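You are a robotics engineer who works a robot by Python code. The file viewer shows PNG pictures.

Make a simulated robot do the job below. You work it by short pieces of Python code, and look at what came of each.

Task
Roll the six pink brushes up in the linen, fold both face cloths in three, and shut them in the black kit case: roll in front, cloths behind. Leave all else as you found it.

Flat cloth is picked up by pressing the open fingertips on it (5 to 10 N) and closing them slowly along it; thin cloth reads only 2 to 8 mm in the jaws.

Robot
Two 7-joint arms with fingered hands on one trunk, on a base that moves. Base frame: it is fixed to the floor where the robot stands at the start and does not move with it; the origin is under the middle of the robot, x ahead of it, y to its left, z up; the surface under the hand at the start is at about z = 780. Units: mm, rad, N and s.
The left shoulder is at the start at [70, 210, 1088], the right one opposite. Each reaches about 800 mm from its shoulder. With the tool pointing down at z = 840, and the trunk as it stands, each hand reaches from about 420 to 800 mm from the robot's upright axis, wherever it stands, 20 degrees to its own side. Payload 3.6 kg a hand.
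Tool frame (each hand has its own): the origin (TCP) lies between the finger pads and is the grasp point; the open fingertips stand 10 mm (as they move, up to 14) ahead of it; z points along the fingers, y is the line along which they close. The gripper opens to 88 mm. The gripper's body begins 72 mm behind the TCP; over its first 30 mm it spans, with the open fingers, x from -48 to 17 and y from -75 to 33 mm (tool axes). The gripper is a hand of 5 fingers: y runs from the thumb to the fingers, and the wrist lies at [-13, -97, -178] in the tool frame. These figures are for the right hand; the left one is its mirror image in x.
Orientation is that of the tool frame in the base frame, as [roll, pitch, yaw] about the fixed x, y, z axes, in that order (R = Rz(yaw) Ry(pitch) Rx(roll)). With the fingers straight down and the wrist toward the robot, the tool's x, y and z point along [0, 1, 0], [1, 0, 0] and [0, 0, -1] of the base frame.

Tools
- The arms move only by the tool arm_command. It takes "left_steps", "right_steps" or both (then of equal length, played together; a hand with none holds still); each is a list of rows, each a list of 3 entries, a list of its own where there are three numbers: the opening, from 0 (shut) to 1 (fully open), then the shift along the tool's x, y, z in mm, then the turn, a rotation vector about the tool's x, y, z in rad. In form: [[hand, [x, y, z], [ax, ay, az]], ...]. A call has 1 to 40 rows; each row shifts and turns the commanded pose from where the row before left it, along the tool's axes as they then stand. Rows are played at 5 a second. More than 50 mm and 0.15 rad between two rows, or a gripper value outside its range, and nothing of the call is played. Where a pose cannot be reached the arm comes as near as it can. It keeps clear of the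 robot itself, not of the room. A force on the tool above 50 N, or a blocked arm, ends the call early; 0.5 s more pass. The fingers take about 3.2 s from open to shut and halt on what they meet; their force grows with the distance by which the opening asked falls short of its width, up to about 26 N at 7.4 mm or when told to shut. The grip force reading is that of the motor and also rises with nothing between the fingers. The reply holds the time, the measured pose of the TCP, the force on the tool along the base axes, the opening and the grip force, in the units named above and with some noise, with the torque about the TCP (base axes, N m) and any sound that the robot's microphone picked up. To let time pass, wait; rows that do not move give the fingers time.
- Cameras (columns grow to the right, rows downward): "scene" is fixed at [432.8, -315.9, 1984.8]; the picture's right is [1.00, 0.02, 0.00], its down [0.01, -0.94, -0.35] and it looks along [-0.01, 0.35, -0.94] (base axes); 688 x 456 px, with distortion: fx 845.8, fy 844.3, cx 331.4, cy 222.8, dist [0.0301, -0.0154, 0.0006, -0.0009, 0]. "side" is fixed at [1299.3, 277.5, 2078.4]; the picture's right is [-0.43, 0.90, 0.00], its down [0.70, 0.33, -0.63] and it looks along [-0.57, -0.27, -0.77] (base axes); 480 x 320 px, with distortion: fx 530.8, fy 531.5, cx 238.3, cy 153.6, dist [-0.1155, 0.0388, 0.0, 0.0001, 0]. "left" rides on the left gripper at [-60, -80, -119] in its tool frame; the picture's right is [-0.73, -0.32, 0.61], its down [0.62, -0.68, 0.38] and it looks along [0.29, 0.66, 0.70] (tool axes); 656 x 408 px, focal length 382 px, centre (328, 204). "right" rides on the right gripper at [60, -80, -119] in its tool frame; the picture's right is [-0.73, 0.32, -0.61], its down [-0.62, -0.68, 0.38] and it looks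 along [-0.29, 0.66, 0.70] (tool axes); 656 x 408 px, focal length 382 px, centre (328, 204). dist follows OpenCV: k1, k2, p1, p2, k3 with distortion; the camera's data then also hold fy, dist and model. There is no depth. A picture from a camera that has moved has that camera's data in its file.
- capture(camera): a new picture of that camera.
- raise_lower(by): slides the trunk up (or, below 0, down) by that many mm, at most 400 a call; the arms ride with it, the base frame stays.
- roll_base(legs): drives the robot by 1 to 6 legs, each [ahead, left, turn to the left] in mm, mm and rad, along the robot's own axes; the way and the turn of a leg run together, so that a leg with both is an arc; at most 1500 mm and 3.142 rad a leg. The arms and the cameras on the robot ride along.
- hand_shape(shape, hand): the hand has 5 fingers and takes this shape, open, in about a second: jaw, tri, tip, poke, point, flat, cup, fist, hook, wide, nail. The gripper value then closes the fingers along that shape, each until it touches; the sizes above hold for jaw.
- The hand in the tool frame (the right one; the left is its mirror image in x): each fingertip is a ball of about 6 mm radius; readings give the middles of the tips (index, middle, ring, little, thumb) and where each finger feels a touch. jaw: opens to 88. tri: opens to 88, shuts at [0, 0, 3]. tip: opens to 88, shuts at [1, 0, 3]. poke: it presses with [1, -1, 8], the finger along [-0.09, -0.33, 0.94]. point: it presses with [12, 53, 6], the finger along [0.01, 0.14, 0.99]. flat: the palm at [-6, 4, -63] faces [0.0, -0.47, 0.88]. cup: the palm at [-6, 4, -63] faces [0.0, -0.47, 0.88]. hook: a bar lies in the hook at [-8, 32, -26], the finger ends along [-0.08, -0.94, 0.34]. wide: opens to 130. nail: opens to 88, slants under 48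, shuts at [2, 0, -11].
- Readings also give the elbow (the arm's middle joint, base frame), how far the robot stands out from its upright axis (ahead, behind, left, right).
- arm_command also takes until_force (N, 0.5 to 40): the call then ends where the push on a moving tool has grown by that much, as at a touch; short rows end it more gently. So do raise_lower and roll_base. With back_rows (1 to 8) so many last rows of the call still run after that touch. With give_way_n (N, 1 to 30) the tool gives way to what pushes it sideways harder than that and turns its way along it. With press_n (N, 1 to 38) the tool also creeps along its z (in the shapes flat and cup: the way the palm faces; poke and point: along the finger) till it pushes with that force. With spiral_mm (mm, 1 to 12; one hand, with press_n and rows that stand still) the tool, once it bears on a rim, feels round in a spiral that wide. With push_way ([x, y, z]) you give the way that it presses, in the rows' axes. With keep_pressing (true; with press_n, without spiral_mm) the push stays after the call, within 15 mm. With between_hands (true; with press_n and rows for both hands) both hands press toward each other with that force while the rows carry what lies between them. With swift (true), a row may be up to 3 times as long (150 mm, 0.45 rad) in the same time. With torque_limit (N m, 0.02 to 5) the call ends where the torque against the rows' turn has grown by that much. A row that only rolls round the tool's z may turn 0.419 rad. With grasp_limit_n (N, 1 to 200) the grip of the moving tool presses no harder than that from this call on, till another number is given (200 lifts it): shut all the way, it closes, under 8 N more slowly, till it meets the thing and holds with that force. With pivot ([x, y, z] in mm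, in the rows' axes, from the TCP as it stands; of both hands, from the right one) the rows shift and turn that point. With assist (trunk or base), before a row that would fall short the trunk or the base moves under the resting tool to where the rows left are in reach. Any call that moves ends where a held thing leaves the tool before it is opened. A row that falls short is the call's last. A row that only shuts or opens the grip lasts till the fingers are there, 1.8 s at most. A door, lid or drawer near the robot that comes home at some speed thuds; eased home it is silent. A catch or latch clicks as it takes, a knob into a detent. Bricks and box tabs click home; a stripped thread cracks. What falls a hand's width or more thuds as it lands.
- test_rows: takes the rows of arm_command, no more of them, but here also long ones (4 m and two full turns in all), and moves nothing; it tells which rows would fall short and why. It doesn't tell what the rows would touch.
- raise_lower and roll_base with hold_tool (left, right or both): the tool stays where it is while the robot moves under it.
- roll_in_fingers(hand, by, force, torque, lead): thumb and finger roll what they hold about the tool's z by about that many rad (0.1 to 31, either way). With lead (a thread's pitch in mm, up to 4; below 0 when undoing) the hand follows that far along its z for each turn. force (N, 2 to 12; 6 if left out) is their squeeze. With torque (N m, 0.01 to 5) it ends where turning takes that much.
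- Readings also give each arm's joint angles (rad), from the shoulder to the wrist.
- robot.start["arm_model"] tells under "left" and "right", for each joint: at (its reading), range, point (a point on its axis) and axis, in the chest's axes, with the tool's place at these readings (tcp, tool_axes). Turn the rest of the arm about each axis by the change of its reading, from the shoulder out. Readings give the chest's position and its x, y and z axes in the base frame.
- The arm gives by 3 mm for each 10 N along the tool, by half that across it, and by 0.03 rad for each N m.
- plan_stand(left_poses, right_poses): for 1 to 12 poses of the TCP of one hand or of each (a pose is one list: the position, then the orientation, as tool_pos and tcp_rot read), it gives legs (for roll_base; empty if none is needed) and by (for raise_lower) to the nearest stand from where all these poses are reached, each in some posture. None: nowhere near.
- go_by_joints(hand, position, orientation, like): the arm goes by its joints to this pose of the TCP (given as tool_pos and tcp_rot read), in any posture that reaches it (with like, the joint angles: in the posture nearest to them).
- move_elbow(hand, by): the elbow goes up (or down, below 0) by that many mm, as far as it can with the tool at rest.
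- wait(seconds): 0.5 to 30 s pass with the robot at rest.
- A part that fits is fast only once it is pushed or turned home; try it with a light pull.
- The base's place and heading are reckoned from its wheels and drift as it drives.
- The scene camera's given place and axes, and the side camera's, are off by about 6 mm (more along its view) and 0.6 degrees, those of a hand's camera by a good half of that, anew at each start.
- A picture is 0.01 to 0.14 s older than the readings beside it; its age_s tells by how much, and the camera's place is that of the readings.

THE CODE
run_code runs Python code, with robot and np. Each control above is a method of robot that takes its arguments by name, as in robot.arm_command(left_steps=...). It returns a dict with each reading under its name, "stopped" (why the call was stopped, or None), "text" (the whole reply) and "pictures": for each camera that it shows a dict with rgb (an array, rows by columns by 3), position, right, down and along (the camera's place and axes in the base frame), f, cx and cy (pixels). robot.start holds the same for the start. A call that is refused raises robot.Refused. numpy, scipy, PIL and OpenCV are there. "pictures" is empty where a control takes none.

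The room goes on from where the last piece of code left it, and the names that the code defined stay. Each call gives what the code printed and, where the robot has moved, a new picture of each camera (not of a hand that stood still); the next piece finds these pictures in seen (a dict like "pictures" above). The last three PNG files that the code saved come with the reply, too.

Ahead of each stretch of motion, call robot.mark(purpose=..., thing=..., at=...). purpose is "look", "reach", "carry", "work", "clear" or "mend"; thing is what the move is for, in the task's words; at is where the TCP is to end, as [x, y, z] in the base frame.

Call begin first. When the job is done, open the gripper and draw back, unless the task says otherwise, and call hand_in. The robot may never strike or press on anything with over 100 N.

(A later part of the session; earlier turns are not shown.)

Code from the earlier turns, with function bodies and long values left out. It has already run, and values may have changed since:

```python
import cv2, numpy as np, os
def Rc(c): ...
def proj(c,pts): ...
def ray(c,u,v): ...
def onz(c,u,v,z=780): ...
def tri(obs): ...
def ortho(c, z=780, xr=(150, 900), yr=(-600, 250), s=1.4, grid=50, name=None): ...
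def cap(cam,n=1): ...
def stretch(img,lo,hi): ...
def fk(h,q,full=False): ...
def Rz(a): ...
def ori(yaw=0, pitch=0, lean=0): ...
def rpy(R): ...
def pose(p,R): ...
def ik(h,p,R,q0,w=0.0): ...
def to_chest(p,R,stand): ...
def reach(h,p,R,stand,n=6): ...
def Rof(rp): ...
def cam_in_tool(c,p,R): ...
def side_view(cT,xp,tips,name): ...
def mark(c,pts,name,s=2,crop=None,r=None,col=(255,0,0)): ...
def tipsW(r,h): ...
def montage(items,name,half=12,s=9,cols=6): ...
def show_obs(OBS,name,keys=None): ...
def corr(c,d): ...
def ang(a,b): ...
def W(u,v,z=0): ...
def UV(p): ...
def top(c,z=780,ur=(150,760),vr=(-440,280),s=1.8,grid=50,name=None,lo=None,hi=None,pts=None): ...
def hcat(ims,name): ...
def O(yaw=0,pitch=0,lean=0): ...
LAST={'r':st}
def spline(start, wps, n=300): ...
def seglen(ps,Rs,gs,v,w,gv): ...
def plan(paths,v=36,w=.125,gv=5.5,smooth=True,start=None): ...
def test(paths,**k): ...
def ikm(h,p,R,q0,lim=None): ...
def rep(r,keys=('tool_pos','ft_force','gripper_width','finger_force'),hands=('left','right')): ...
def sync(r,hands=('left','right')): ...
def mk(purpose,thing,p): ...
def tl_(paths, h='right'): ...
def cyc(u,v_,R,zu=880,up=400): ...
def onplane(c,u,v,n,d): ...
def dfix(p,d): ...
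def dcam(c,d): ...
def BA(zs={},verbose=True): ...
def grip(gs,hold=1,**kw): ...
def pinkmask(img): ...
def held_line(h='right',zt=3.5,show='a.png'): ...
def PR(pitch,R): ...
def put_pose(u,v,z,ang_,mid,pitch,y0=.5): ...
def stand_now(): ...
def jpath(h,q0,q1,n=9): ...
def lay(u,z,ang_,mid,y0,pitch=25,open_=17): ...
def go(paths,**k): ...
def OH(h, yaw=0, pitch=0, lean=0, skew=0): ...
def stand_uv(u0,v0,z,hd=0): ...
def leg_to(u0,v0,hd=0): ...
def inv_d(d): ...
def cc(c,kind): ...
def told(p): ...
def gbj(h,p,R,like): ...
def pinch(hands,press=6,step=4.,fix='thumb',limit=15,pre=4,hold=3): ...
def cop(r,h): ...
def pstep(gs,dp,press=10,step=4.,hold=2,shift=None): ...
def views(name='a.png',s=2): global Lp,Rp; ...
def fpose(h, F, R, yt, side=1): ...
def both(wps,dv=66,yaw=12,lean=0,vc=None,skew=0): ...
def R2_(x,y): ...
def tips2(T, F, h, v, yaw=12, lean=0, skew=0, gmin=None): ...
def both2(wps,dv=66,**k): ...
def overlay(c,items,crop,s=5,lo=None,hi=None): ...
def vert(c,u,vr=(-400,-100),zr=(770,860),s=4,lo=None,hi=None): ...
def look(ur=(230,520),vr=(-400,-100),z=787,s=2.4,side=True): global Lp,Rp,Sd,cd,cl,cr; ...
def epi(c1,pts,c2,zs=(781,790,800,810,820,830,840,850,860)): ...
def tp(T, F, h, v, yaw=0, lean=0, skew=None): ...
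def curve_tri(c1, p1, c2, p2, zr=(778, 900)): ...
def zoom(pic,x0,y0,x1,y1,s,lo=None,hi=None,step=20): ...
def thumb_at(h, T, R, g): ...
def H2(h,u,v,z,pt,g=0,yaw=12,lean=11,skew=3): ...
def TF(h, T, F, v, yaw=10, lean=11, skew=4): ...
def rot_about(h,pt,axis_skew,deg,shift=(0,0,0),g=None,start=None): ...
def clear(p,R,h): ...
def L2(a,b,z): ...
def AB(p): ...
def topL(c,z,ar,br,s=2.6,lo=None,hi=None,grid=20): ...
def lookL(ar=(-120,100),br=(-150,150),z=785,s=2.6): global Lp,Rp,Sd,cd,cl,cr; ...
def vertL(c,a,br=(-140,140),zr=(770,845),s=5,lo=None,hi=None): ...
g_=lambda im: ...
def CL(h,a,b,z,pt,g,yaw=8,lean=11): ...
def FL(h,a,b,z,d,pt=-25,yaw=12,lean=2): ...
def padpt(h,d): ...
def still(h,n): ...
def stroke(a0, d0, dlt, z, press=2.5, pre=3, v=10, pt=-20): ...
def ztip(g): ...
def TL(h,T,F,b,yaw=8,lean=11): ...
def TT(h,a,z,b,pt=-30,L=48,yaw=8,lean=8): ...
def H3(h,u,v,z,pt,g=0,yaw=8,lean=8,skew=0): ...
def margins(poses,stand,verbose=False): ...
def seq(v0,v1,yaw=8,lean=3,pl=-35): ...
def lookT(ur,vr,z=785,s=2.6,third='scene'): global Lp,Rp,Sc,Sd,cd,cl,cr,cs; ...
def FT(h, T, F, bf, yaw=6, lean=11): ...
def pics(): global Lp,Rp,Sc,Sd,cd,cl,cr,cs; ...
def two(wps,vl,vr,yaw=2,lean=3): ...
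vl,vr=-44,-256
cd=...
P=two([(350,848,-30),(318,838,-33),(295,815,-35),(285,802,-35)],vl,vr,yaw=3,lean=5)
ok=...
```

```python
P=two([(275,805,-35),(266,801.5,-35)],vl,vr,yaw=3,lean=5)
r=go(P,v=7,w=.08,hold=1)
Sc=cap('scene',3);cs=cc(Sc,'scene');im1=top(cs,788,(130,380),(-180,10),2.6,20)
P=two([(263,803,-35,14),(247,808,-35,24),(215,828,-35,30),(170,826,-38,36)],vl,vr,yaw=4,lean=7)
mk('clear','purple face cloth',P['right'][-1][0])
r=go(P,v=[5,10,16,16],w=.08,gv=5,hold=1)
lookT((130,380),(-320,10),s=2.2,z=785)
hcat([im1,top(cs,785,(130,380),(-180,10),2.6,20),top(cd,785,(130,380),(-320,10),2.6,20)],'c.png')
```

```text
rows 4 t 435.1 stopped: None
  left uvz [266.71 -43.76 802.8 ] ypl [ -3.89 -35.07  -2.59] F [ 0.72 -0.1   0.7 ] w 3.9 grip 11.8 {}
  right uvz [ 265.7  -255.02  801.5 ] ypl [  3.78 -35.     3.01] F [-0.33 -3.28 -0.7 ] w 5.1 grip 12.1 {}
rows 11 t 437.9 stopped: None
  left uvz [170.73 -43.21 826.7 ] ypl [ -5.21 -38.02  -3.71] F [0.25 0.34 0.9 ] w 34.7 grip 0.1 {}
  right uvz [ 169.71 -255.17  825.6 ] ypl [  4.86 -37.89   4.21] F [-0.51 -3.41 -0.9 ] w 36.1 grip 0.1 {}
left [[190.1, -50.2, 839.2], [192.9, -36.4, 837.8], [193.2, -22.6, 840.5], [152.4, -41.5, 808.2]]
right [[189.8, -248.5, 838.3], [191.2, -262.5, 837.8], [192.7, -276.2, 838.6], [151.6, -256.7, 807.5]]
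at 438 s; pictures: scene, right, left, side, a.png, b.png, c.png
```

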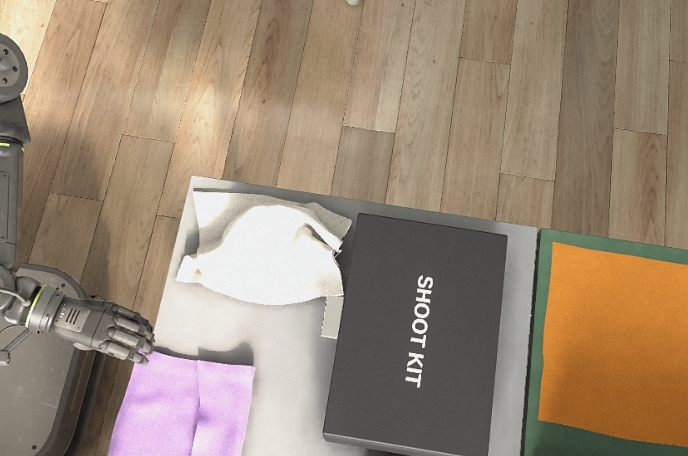

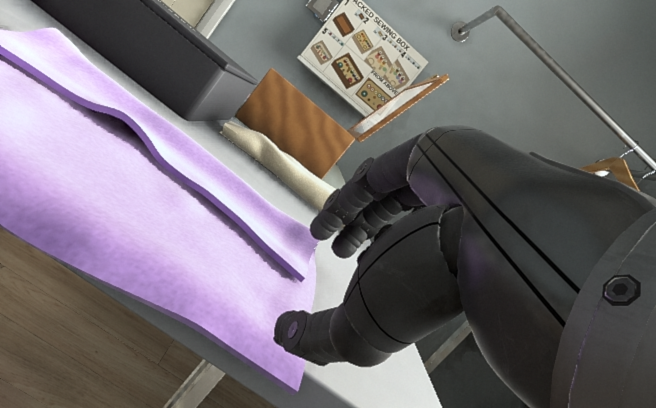

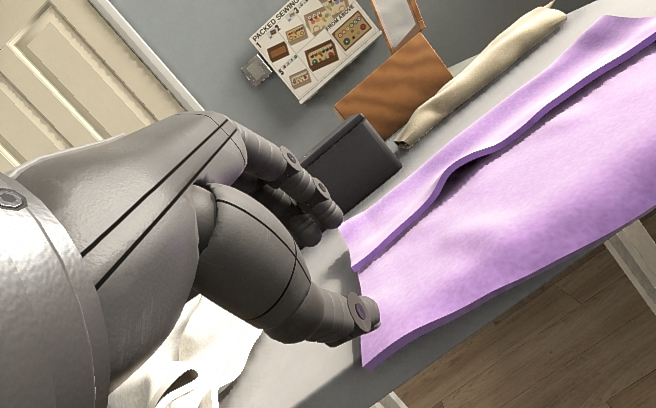

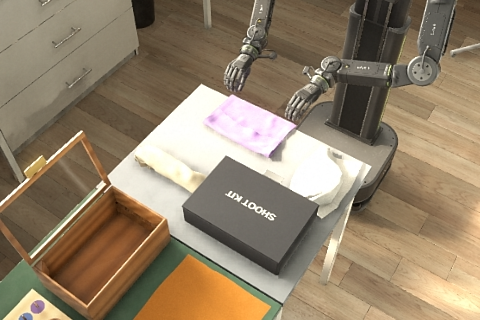

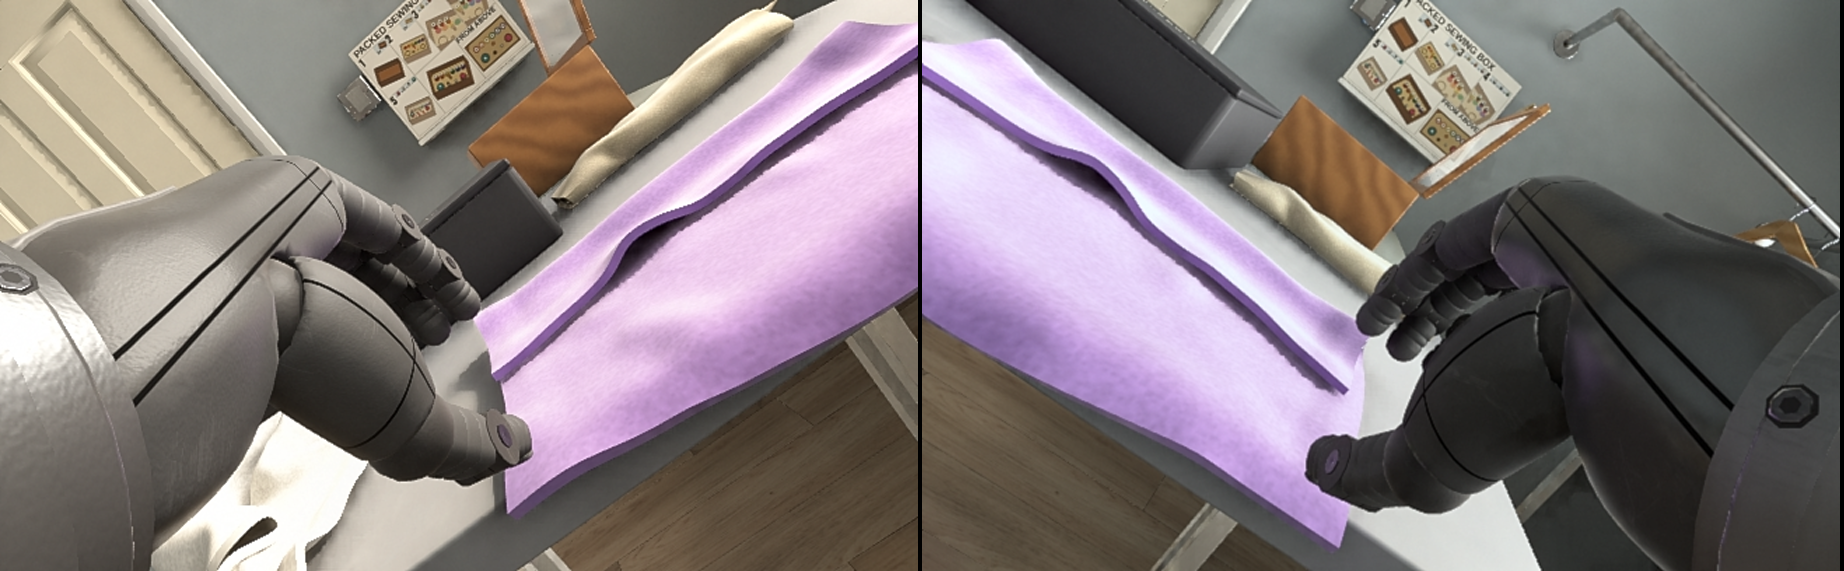

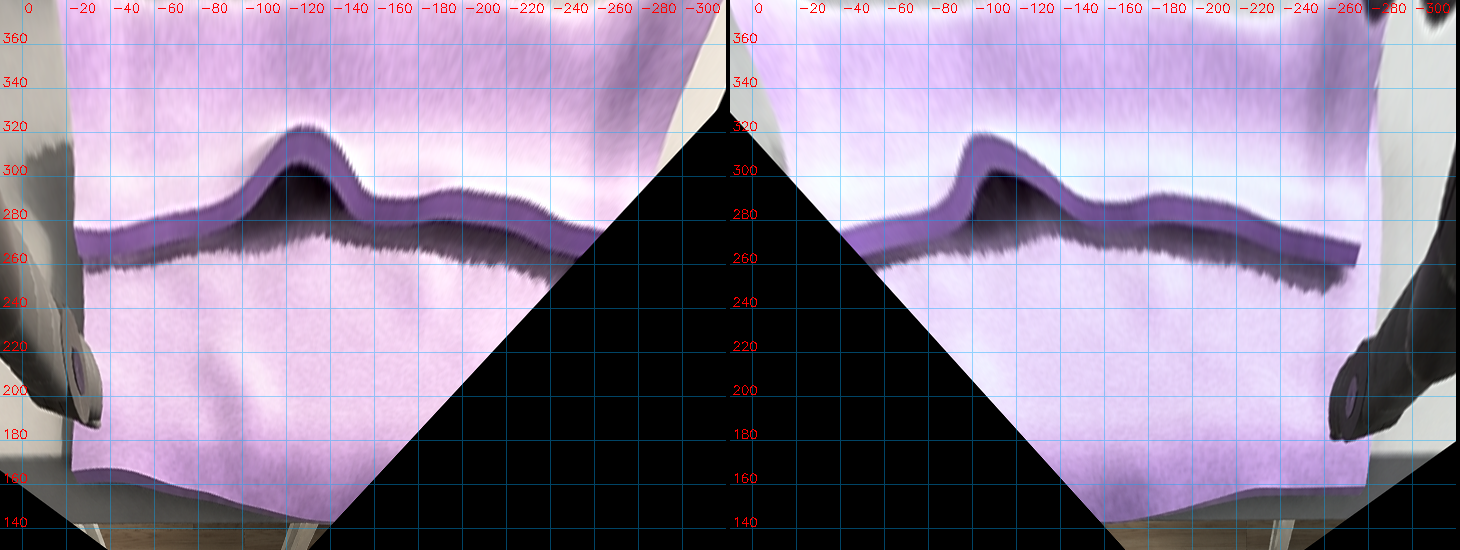

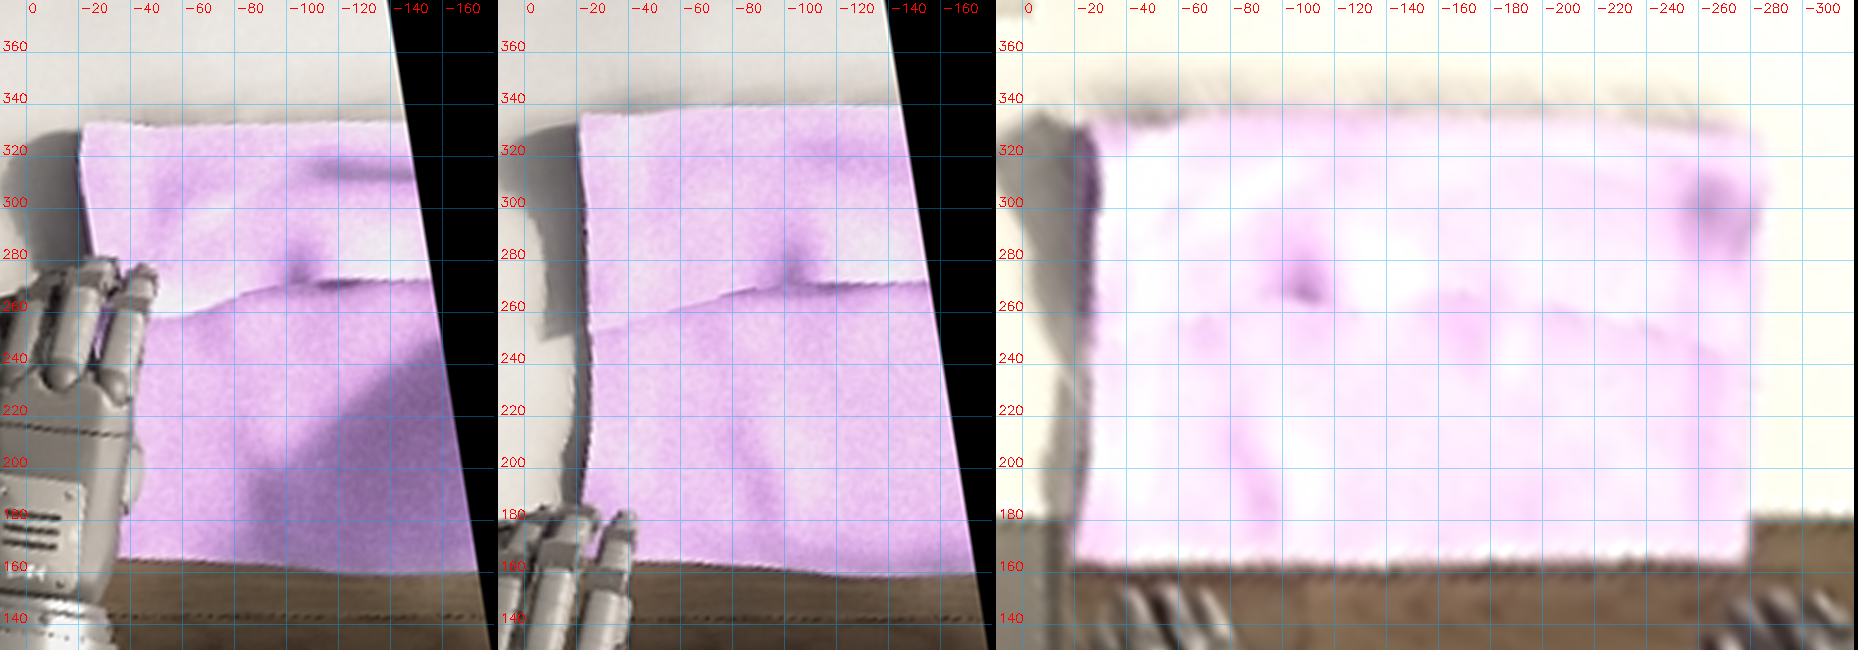

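```python
sync(LAST['r'])
vl,vr=-41,-259
path=[((148,790),(182,821),8),((149,769),(182,797),10),((160,768),(181,790.6),11),((167.5,777),(180.5,790.2),11)]
P={'left':[FT('left',T,F,vl,5,l) for T,F,l in path],'right':[FT('right',T,F,vr,5,l) for T,F,l in path]}
for h in P: p,R,g=P[h][-1];P[h].append((p+W(.5,0,.8),R,0))
mk('reach','purple face cloth',P['right'][-1][0])
try: r=go(P,v=[14,12,7,6,6],w=.07,gv=4,hold=3,grasp_limit_n=12)
except RuntimeError as e: print(e)
r=LAST['r'];print(r['left_fingertips'],r['right_fingertips'])
pics()
```

```text
rows 15 t 441.8 stopped: None
  left uvz [171.93 -40.4  786.4 ] ypl [ -6.93 -45.3   -6.28] F [0.25 0.34 1.6 ] w 4.6 grip 12.0 {}
  right uvz [ 171.92 -259.9   786.9 ] ypl [  7.29 -45.29   5.38] F [-0.67 -3.03 -0.5 ] w 6.2 grip 11.9 {}
[[-4.6, 6.3, 2.9], [9.0, 8.9, 3.1], [22.4, 3.2, -0.1], [36.3, 3.8, -10.8], [-0.5, -4.6, 0.7]] [[4.7, 9.4, 3.6], [-9.9, 9.2, 1.3], [-22.8, 4.8, -0.2], [-35.8, 6.0, -9.9], [0.8, -2.1, 0.7]]
at 442 s; pictures: scene, right, left, side, a.png
```

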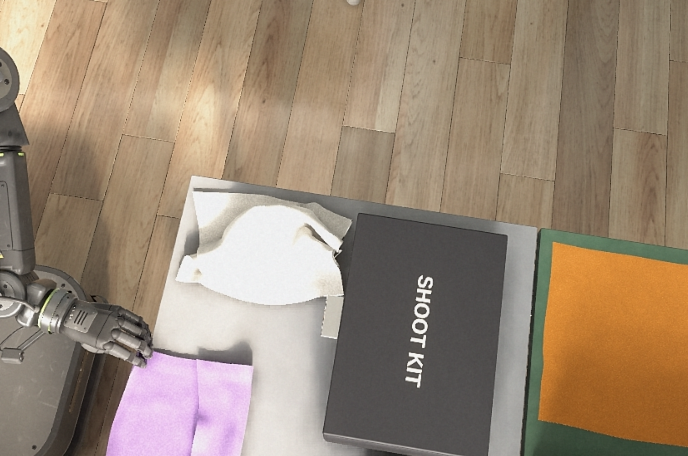

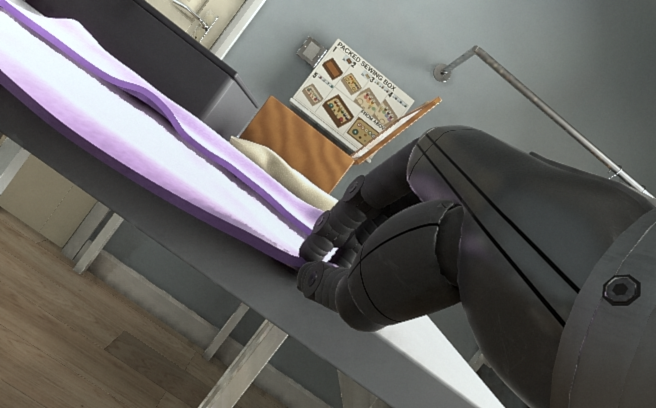

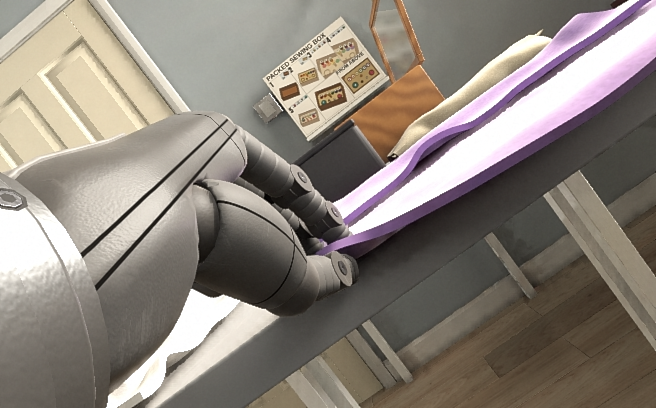

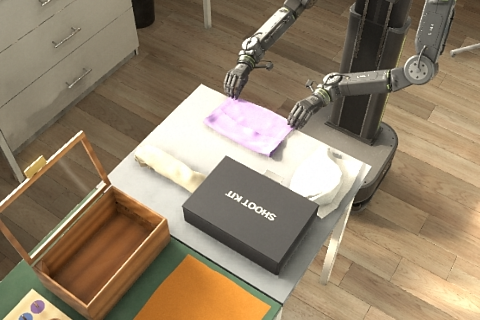

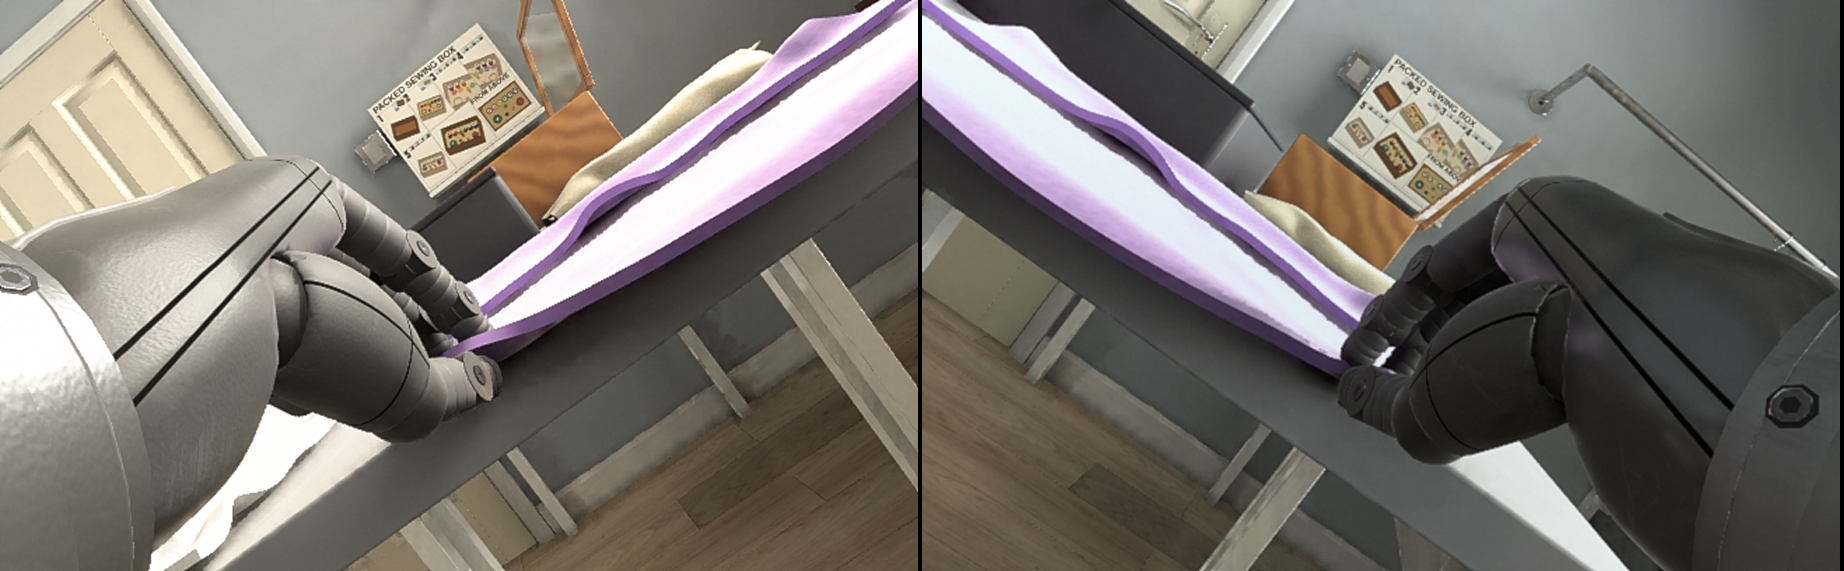

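```python
Rp=cap('right',5);Lp=cap('left',3)
A=cv2.resize(stretch(Rp['rgb'][200:330,250:400],0,160),None,fx=6,fy=6,interpolation=cv2.INTER_CUBIC)
B=cv2.resize(stretch(Lp['rgb'][190:320,270:420],0,200),None,fx=6,fy=6,interpolation=cv2.INTER_CUBIC)
hcat([B,A],'a.png')
Sd=cap('side',8);cd=cc(Sd,'side');hcat([top(cd,785,(130,380),(-320,10),2.6,20),top(cc(cap('scene',3),'scene'),785,(130,380),(-180,10),2.6,20)],'b.png')
```

```text
at 442 s; pictures: a.png, b.png
```

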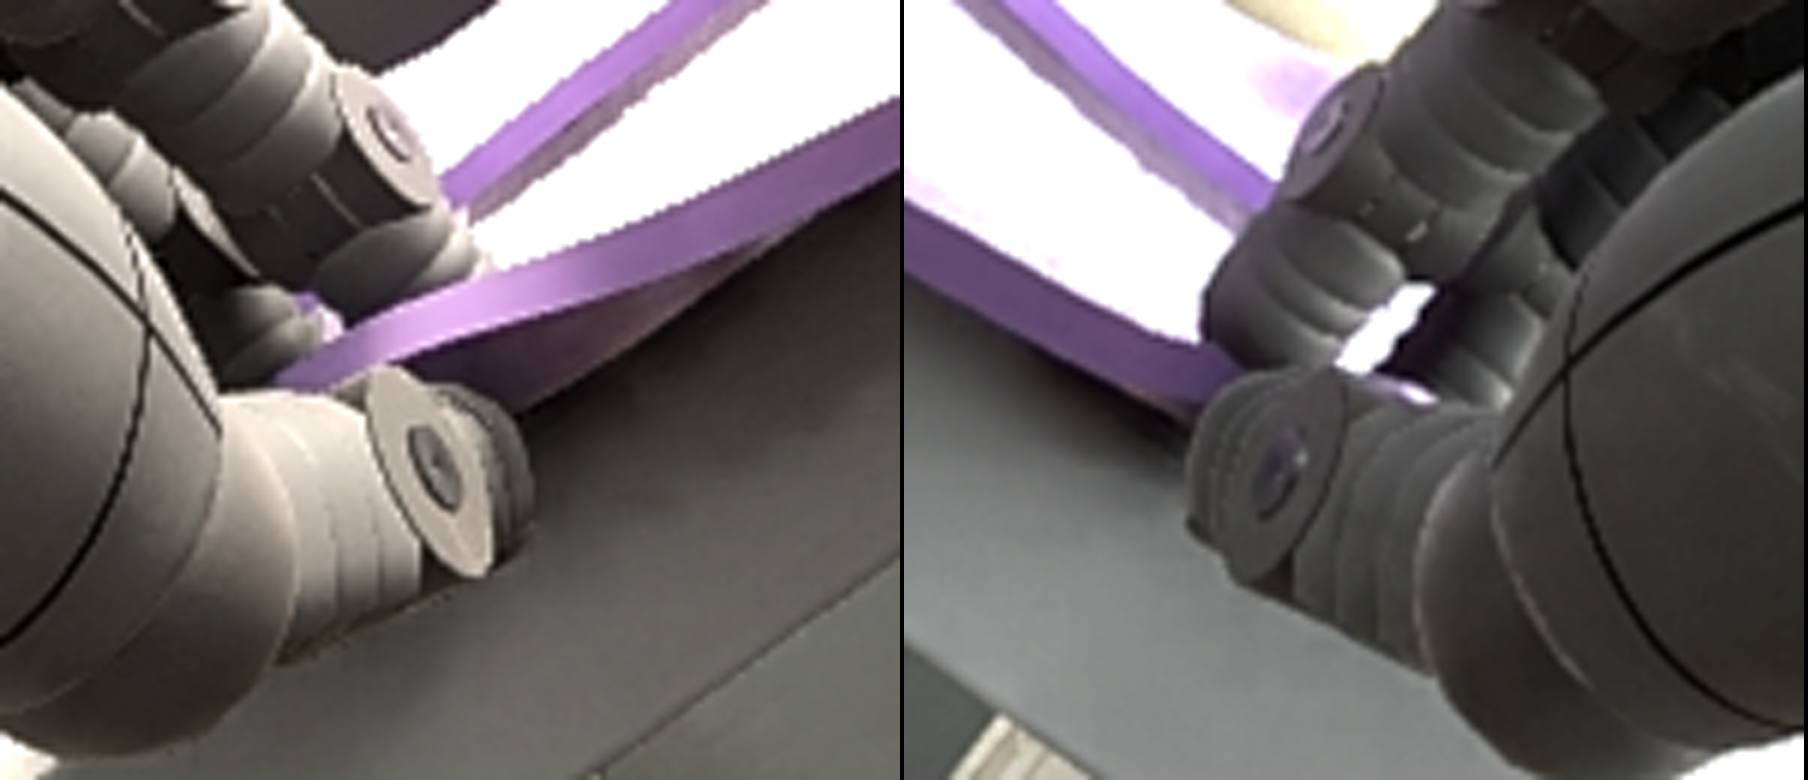

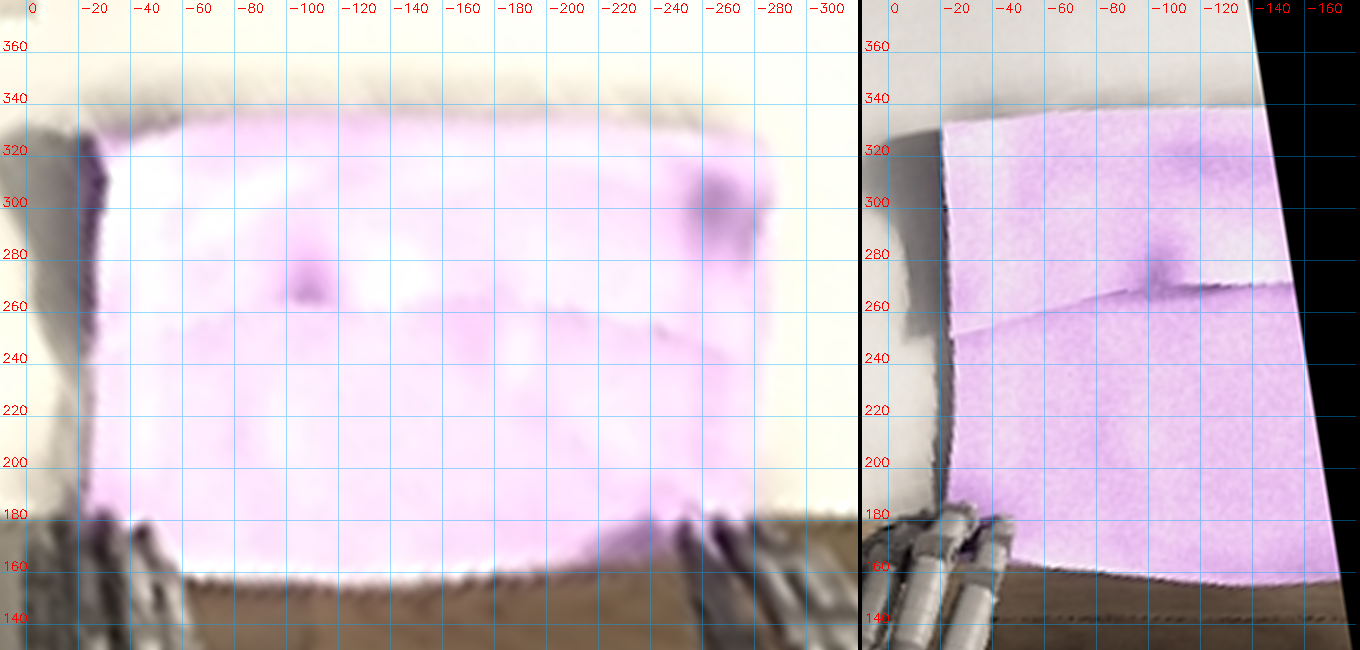

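```python
sync(LAST['r'])
vl,vr=-41,-259
P=two([(180,810,-42,0,{'lean':9,'yaw':4}),(205,843,-32,0,{'lean':7}),(243,857,-18)],vl,vr,yaw=3,lean=5)
mk('work','purple face cloth',W(308,vr,812))
try: r=go(P,v=11,w=.08,hold=1)
except RuntimeError as e: print(e)
pics()
```

```text
rows 11 t 444.5 stopped: None
  left uvz [243.4 -41.9 857.7] ypl [ -3.38 -17.99  -3.49] F [0.08 0.11 0.2 ] w 2.1 grip 11.6 {}
  right uvz [ 243.46 -259.17  857.1 ] ypl [  3.41 -17.8    4.39] F [-0.59 -1.5  -0.6 ] w 6.2 grip 11.8 {}
at 445 s; pictures: scene, right, left, side, a.png
```

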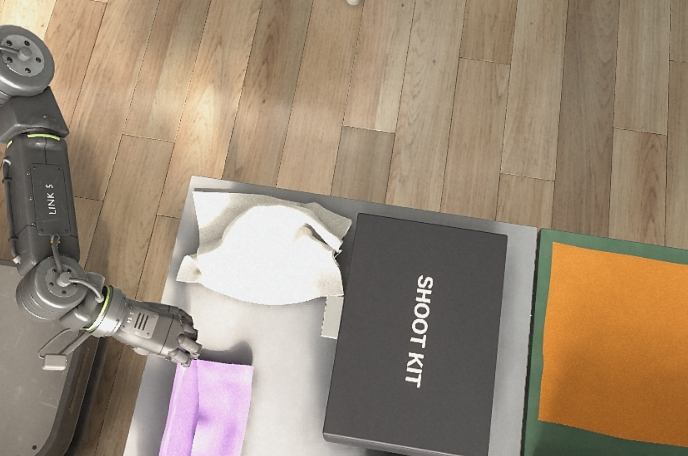

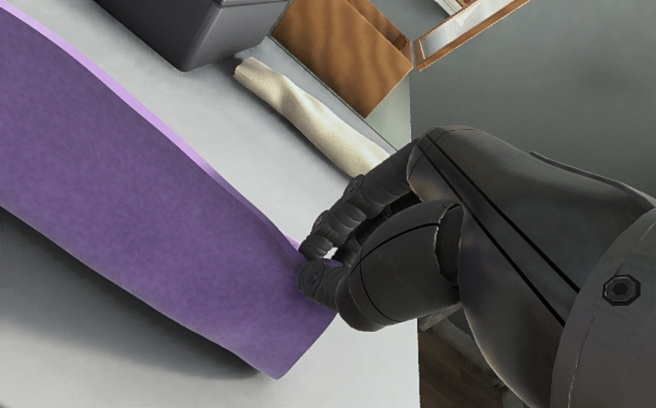

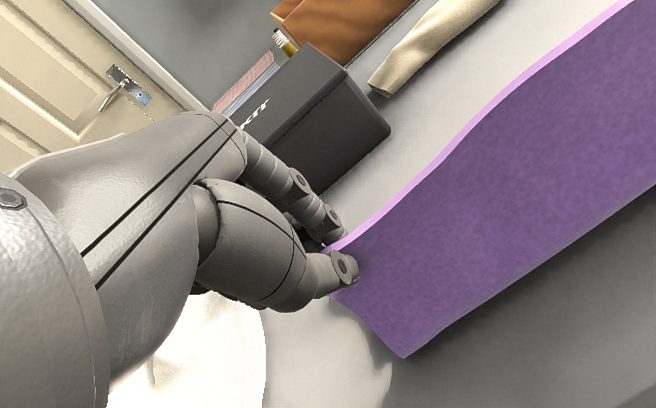

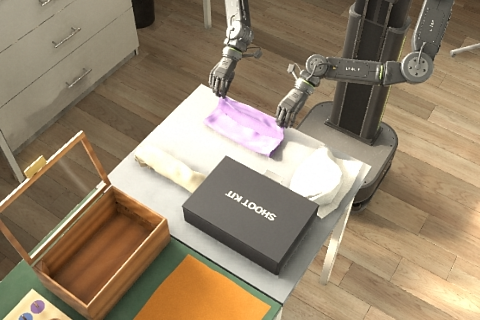

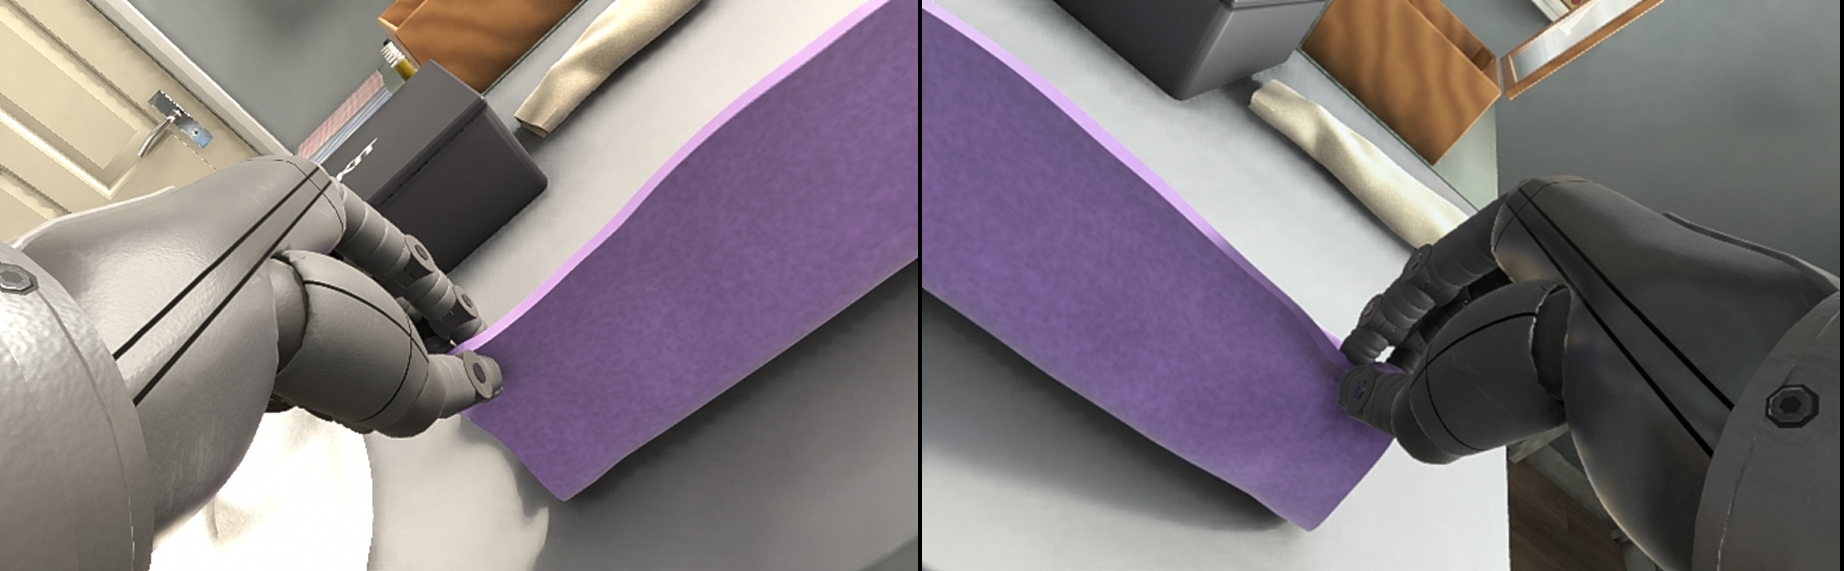

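```python
P=two([(283,843,-8),(305,822,-2),(311,813,0)],vl,vr,yaw=3,lean=4)
ok=True
try: r=go(P,v=[12,11,7],w=.08,hold=1)
except RuntimeError as e: print(e);ok=False
if ok: lookT((190,400),(-320,10),s=2.2,z=792)
```

```text
rows 9 t 451.4 stopped: None
  left uvz [311.92 -41.2  813.  ] ypl [-3.1   0.09 -3.61] F [-0.04 -0.41 -0.2 ] w 1.8 grip 12.2 {}
  right uvz [ 311.77 -259.11  812.8 ] ypl [3.39 0.09 4.3 ] F [-0.82 -0.62 -0.4 ] w 6.2 grip 11.7 {}
left [[318.2, -46.5, 810.4], [318.6, -32.5, 809.3], [313.7, -18.5, 811.4], [307.9, -41.3, 812.6]]
right [[320.9, -253.6, 809.5], [320.2, -268.2, 810.8], [317.0, -282.3, 811.1], [309.6, -258.4, 812.2]]
at 451 s; pictures: scene, right, left, side, a.png, b.png, c.png
```

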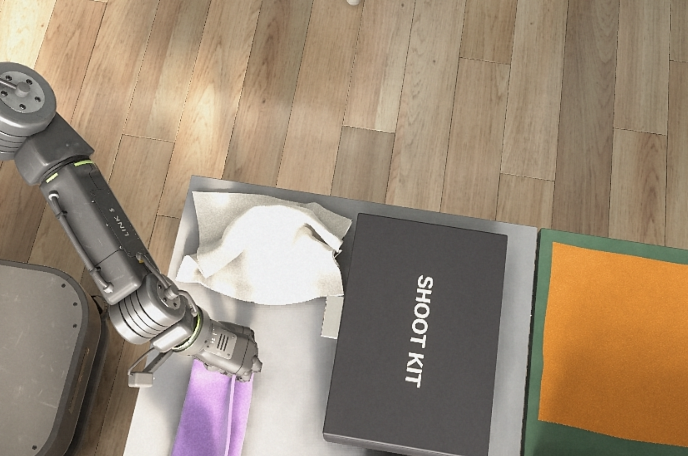

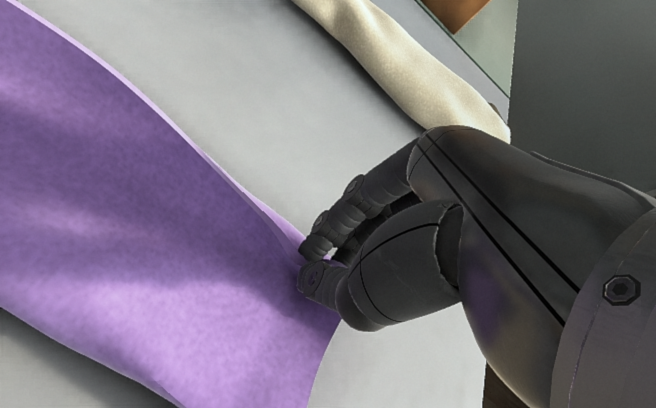

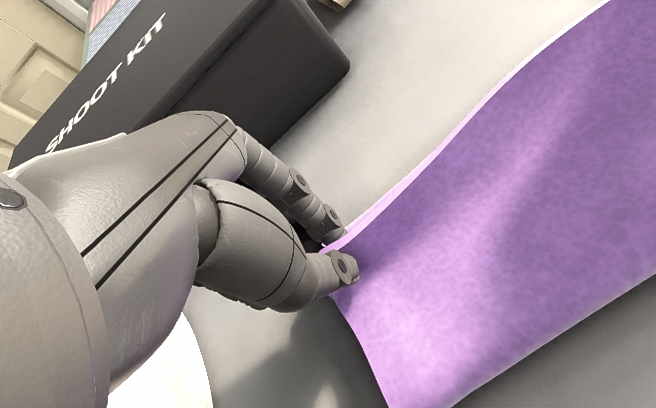

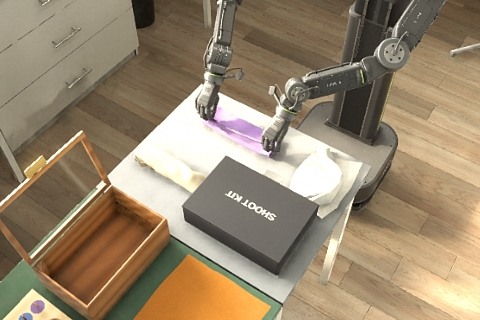

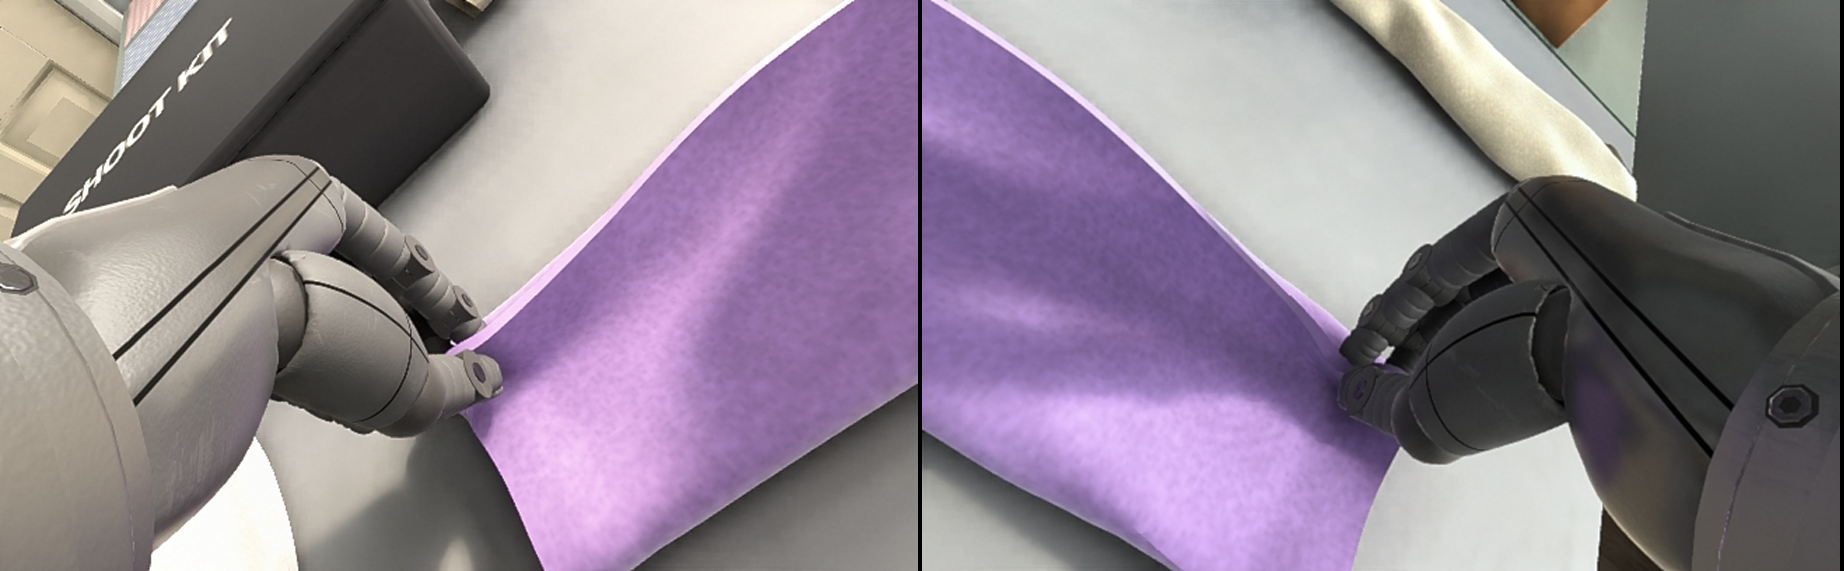

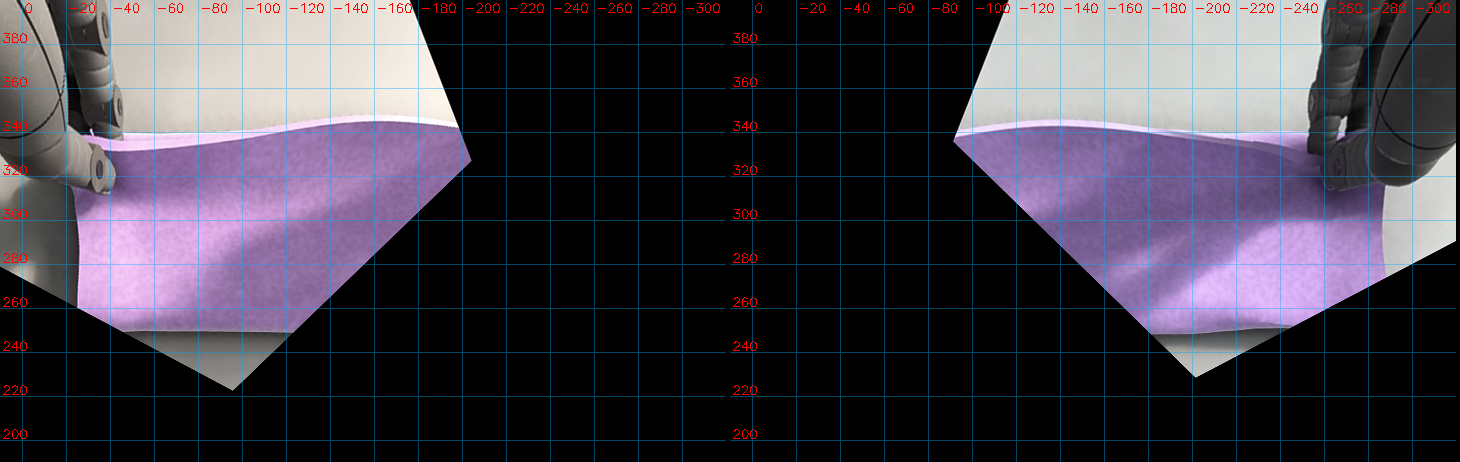

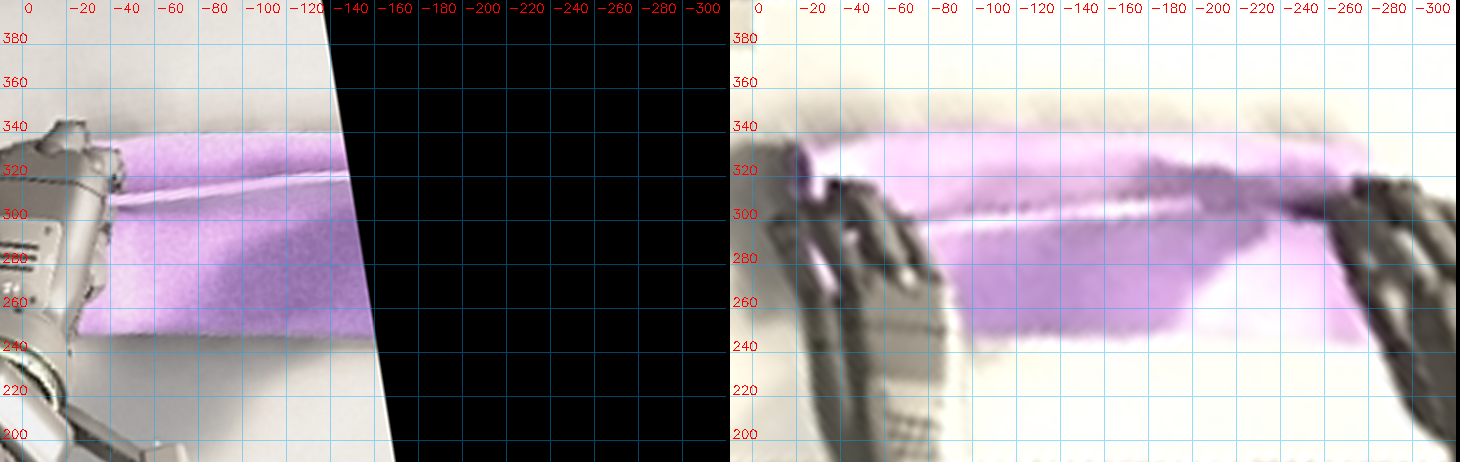

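```python
P=two([(320,814,-2,20),(322,838,-5,26)],vl,vr,yaw=3,lean=4)
mk('clear','purple face cloth',P['right'][-1][0])
r=go(P,v=[6,12],w=.08,gv=5)
P={'left':[H3('left',290,10,880,-12,34,5,5),H3('left',225,150,888,-20,40,7,6),H3('left',190,218,866,-24,44,8,6)],
   'right':[H3('right',290,-195,880,-12,34,5,5),H3('right',228,0,888,-20,40,7,6),H3('right',192,100,866,-24,44,8,6)]}
mk('reach','white face cloth',W(205,105,795))
ok=True
try: r=go(P,v=36,w=.1,gv=6,hold=1)
except RuntimeError as e: print(e);ok=False
if ok:
    lookT((150,380),(40,290))
    hcat([top(cs,790,(150,460),(-170,280),2,20),top(cd,790,(150,460),(-320,280),1.6,20)],'c.png')
```

```text
rows 7 t 453.3 stopped: None
  left uvz [322.61 -41.77 837.6 ] ypl [-3.18 -4.78 -3.68] F [ 0.47 -0.44 -0.3 ] w 25.5 grip 0.0 {}
  right uvz [ 322.82 -259.32  837.7 ] ypl [ 3.39 -4.89  3.91] F [-0.65 -1.11 -0.2 ] w 26.7 grip 0.0 {}
rows 13 t 457.2 stopped: None
  left uvz [190.36 217.76 867.1 ] ypl [ -8.87 -23.51  -2.31] F [-0.06  0.4   0.6 ] w 42.8 grip 0.0 {}
  right uvz [192.51  99.13 866.7 ] ypl [  8.91 -23.62   2.5 ] F [-0.6  -2.11 -1.  ] w 43.0 grip 0.0 {}
left [[215.8, 209.2, 875.3], [218.5, 222.5, 874.0], [219.7, 236.5, 877.5], [165.2, 222.4, 854.3]]
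right [[218.1, 107.8, 874.7], [221.0, 93.7, 875.0], [221.8, 80.7, 877.4], [167.3, 95.6, 853.5]]
at 457 s; pictures: scene, right, left, side, a.png, b.png, c.png
```

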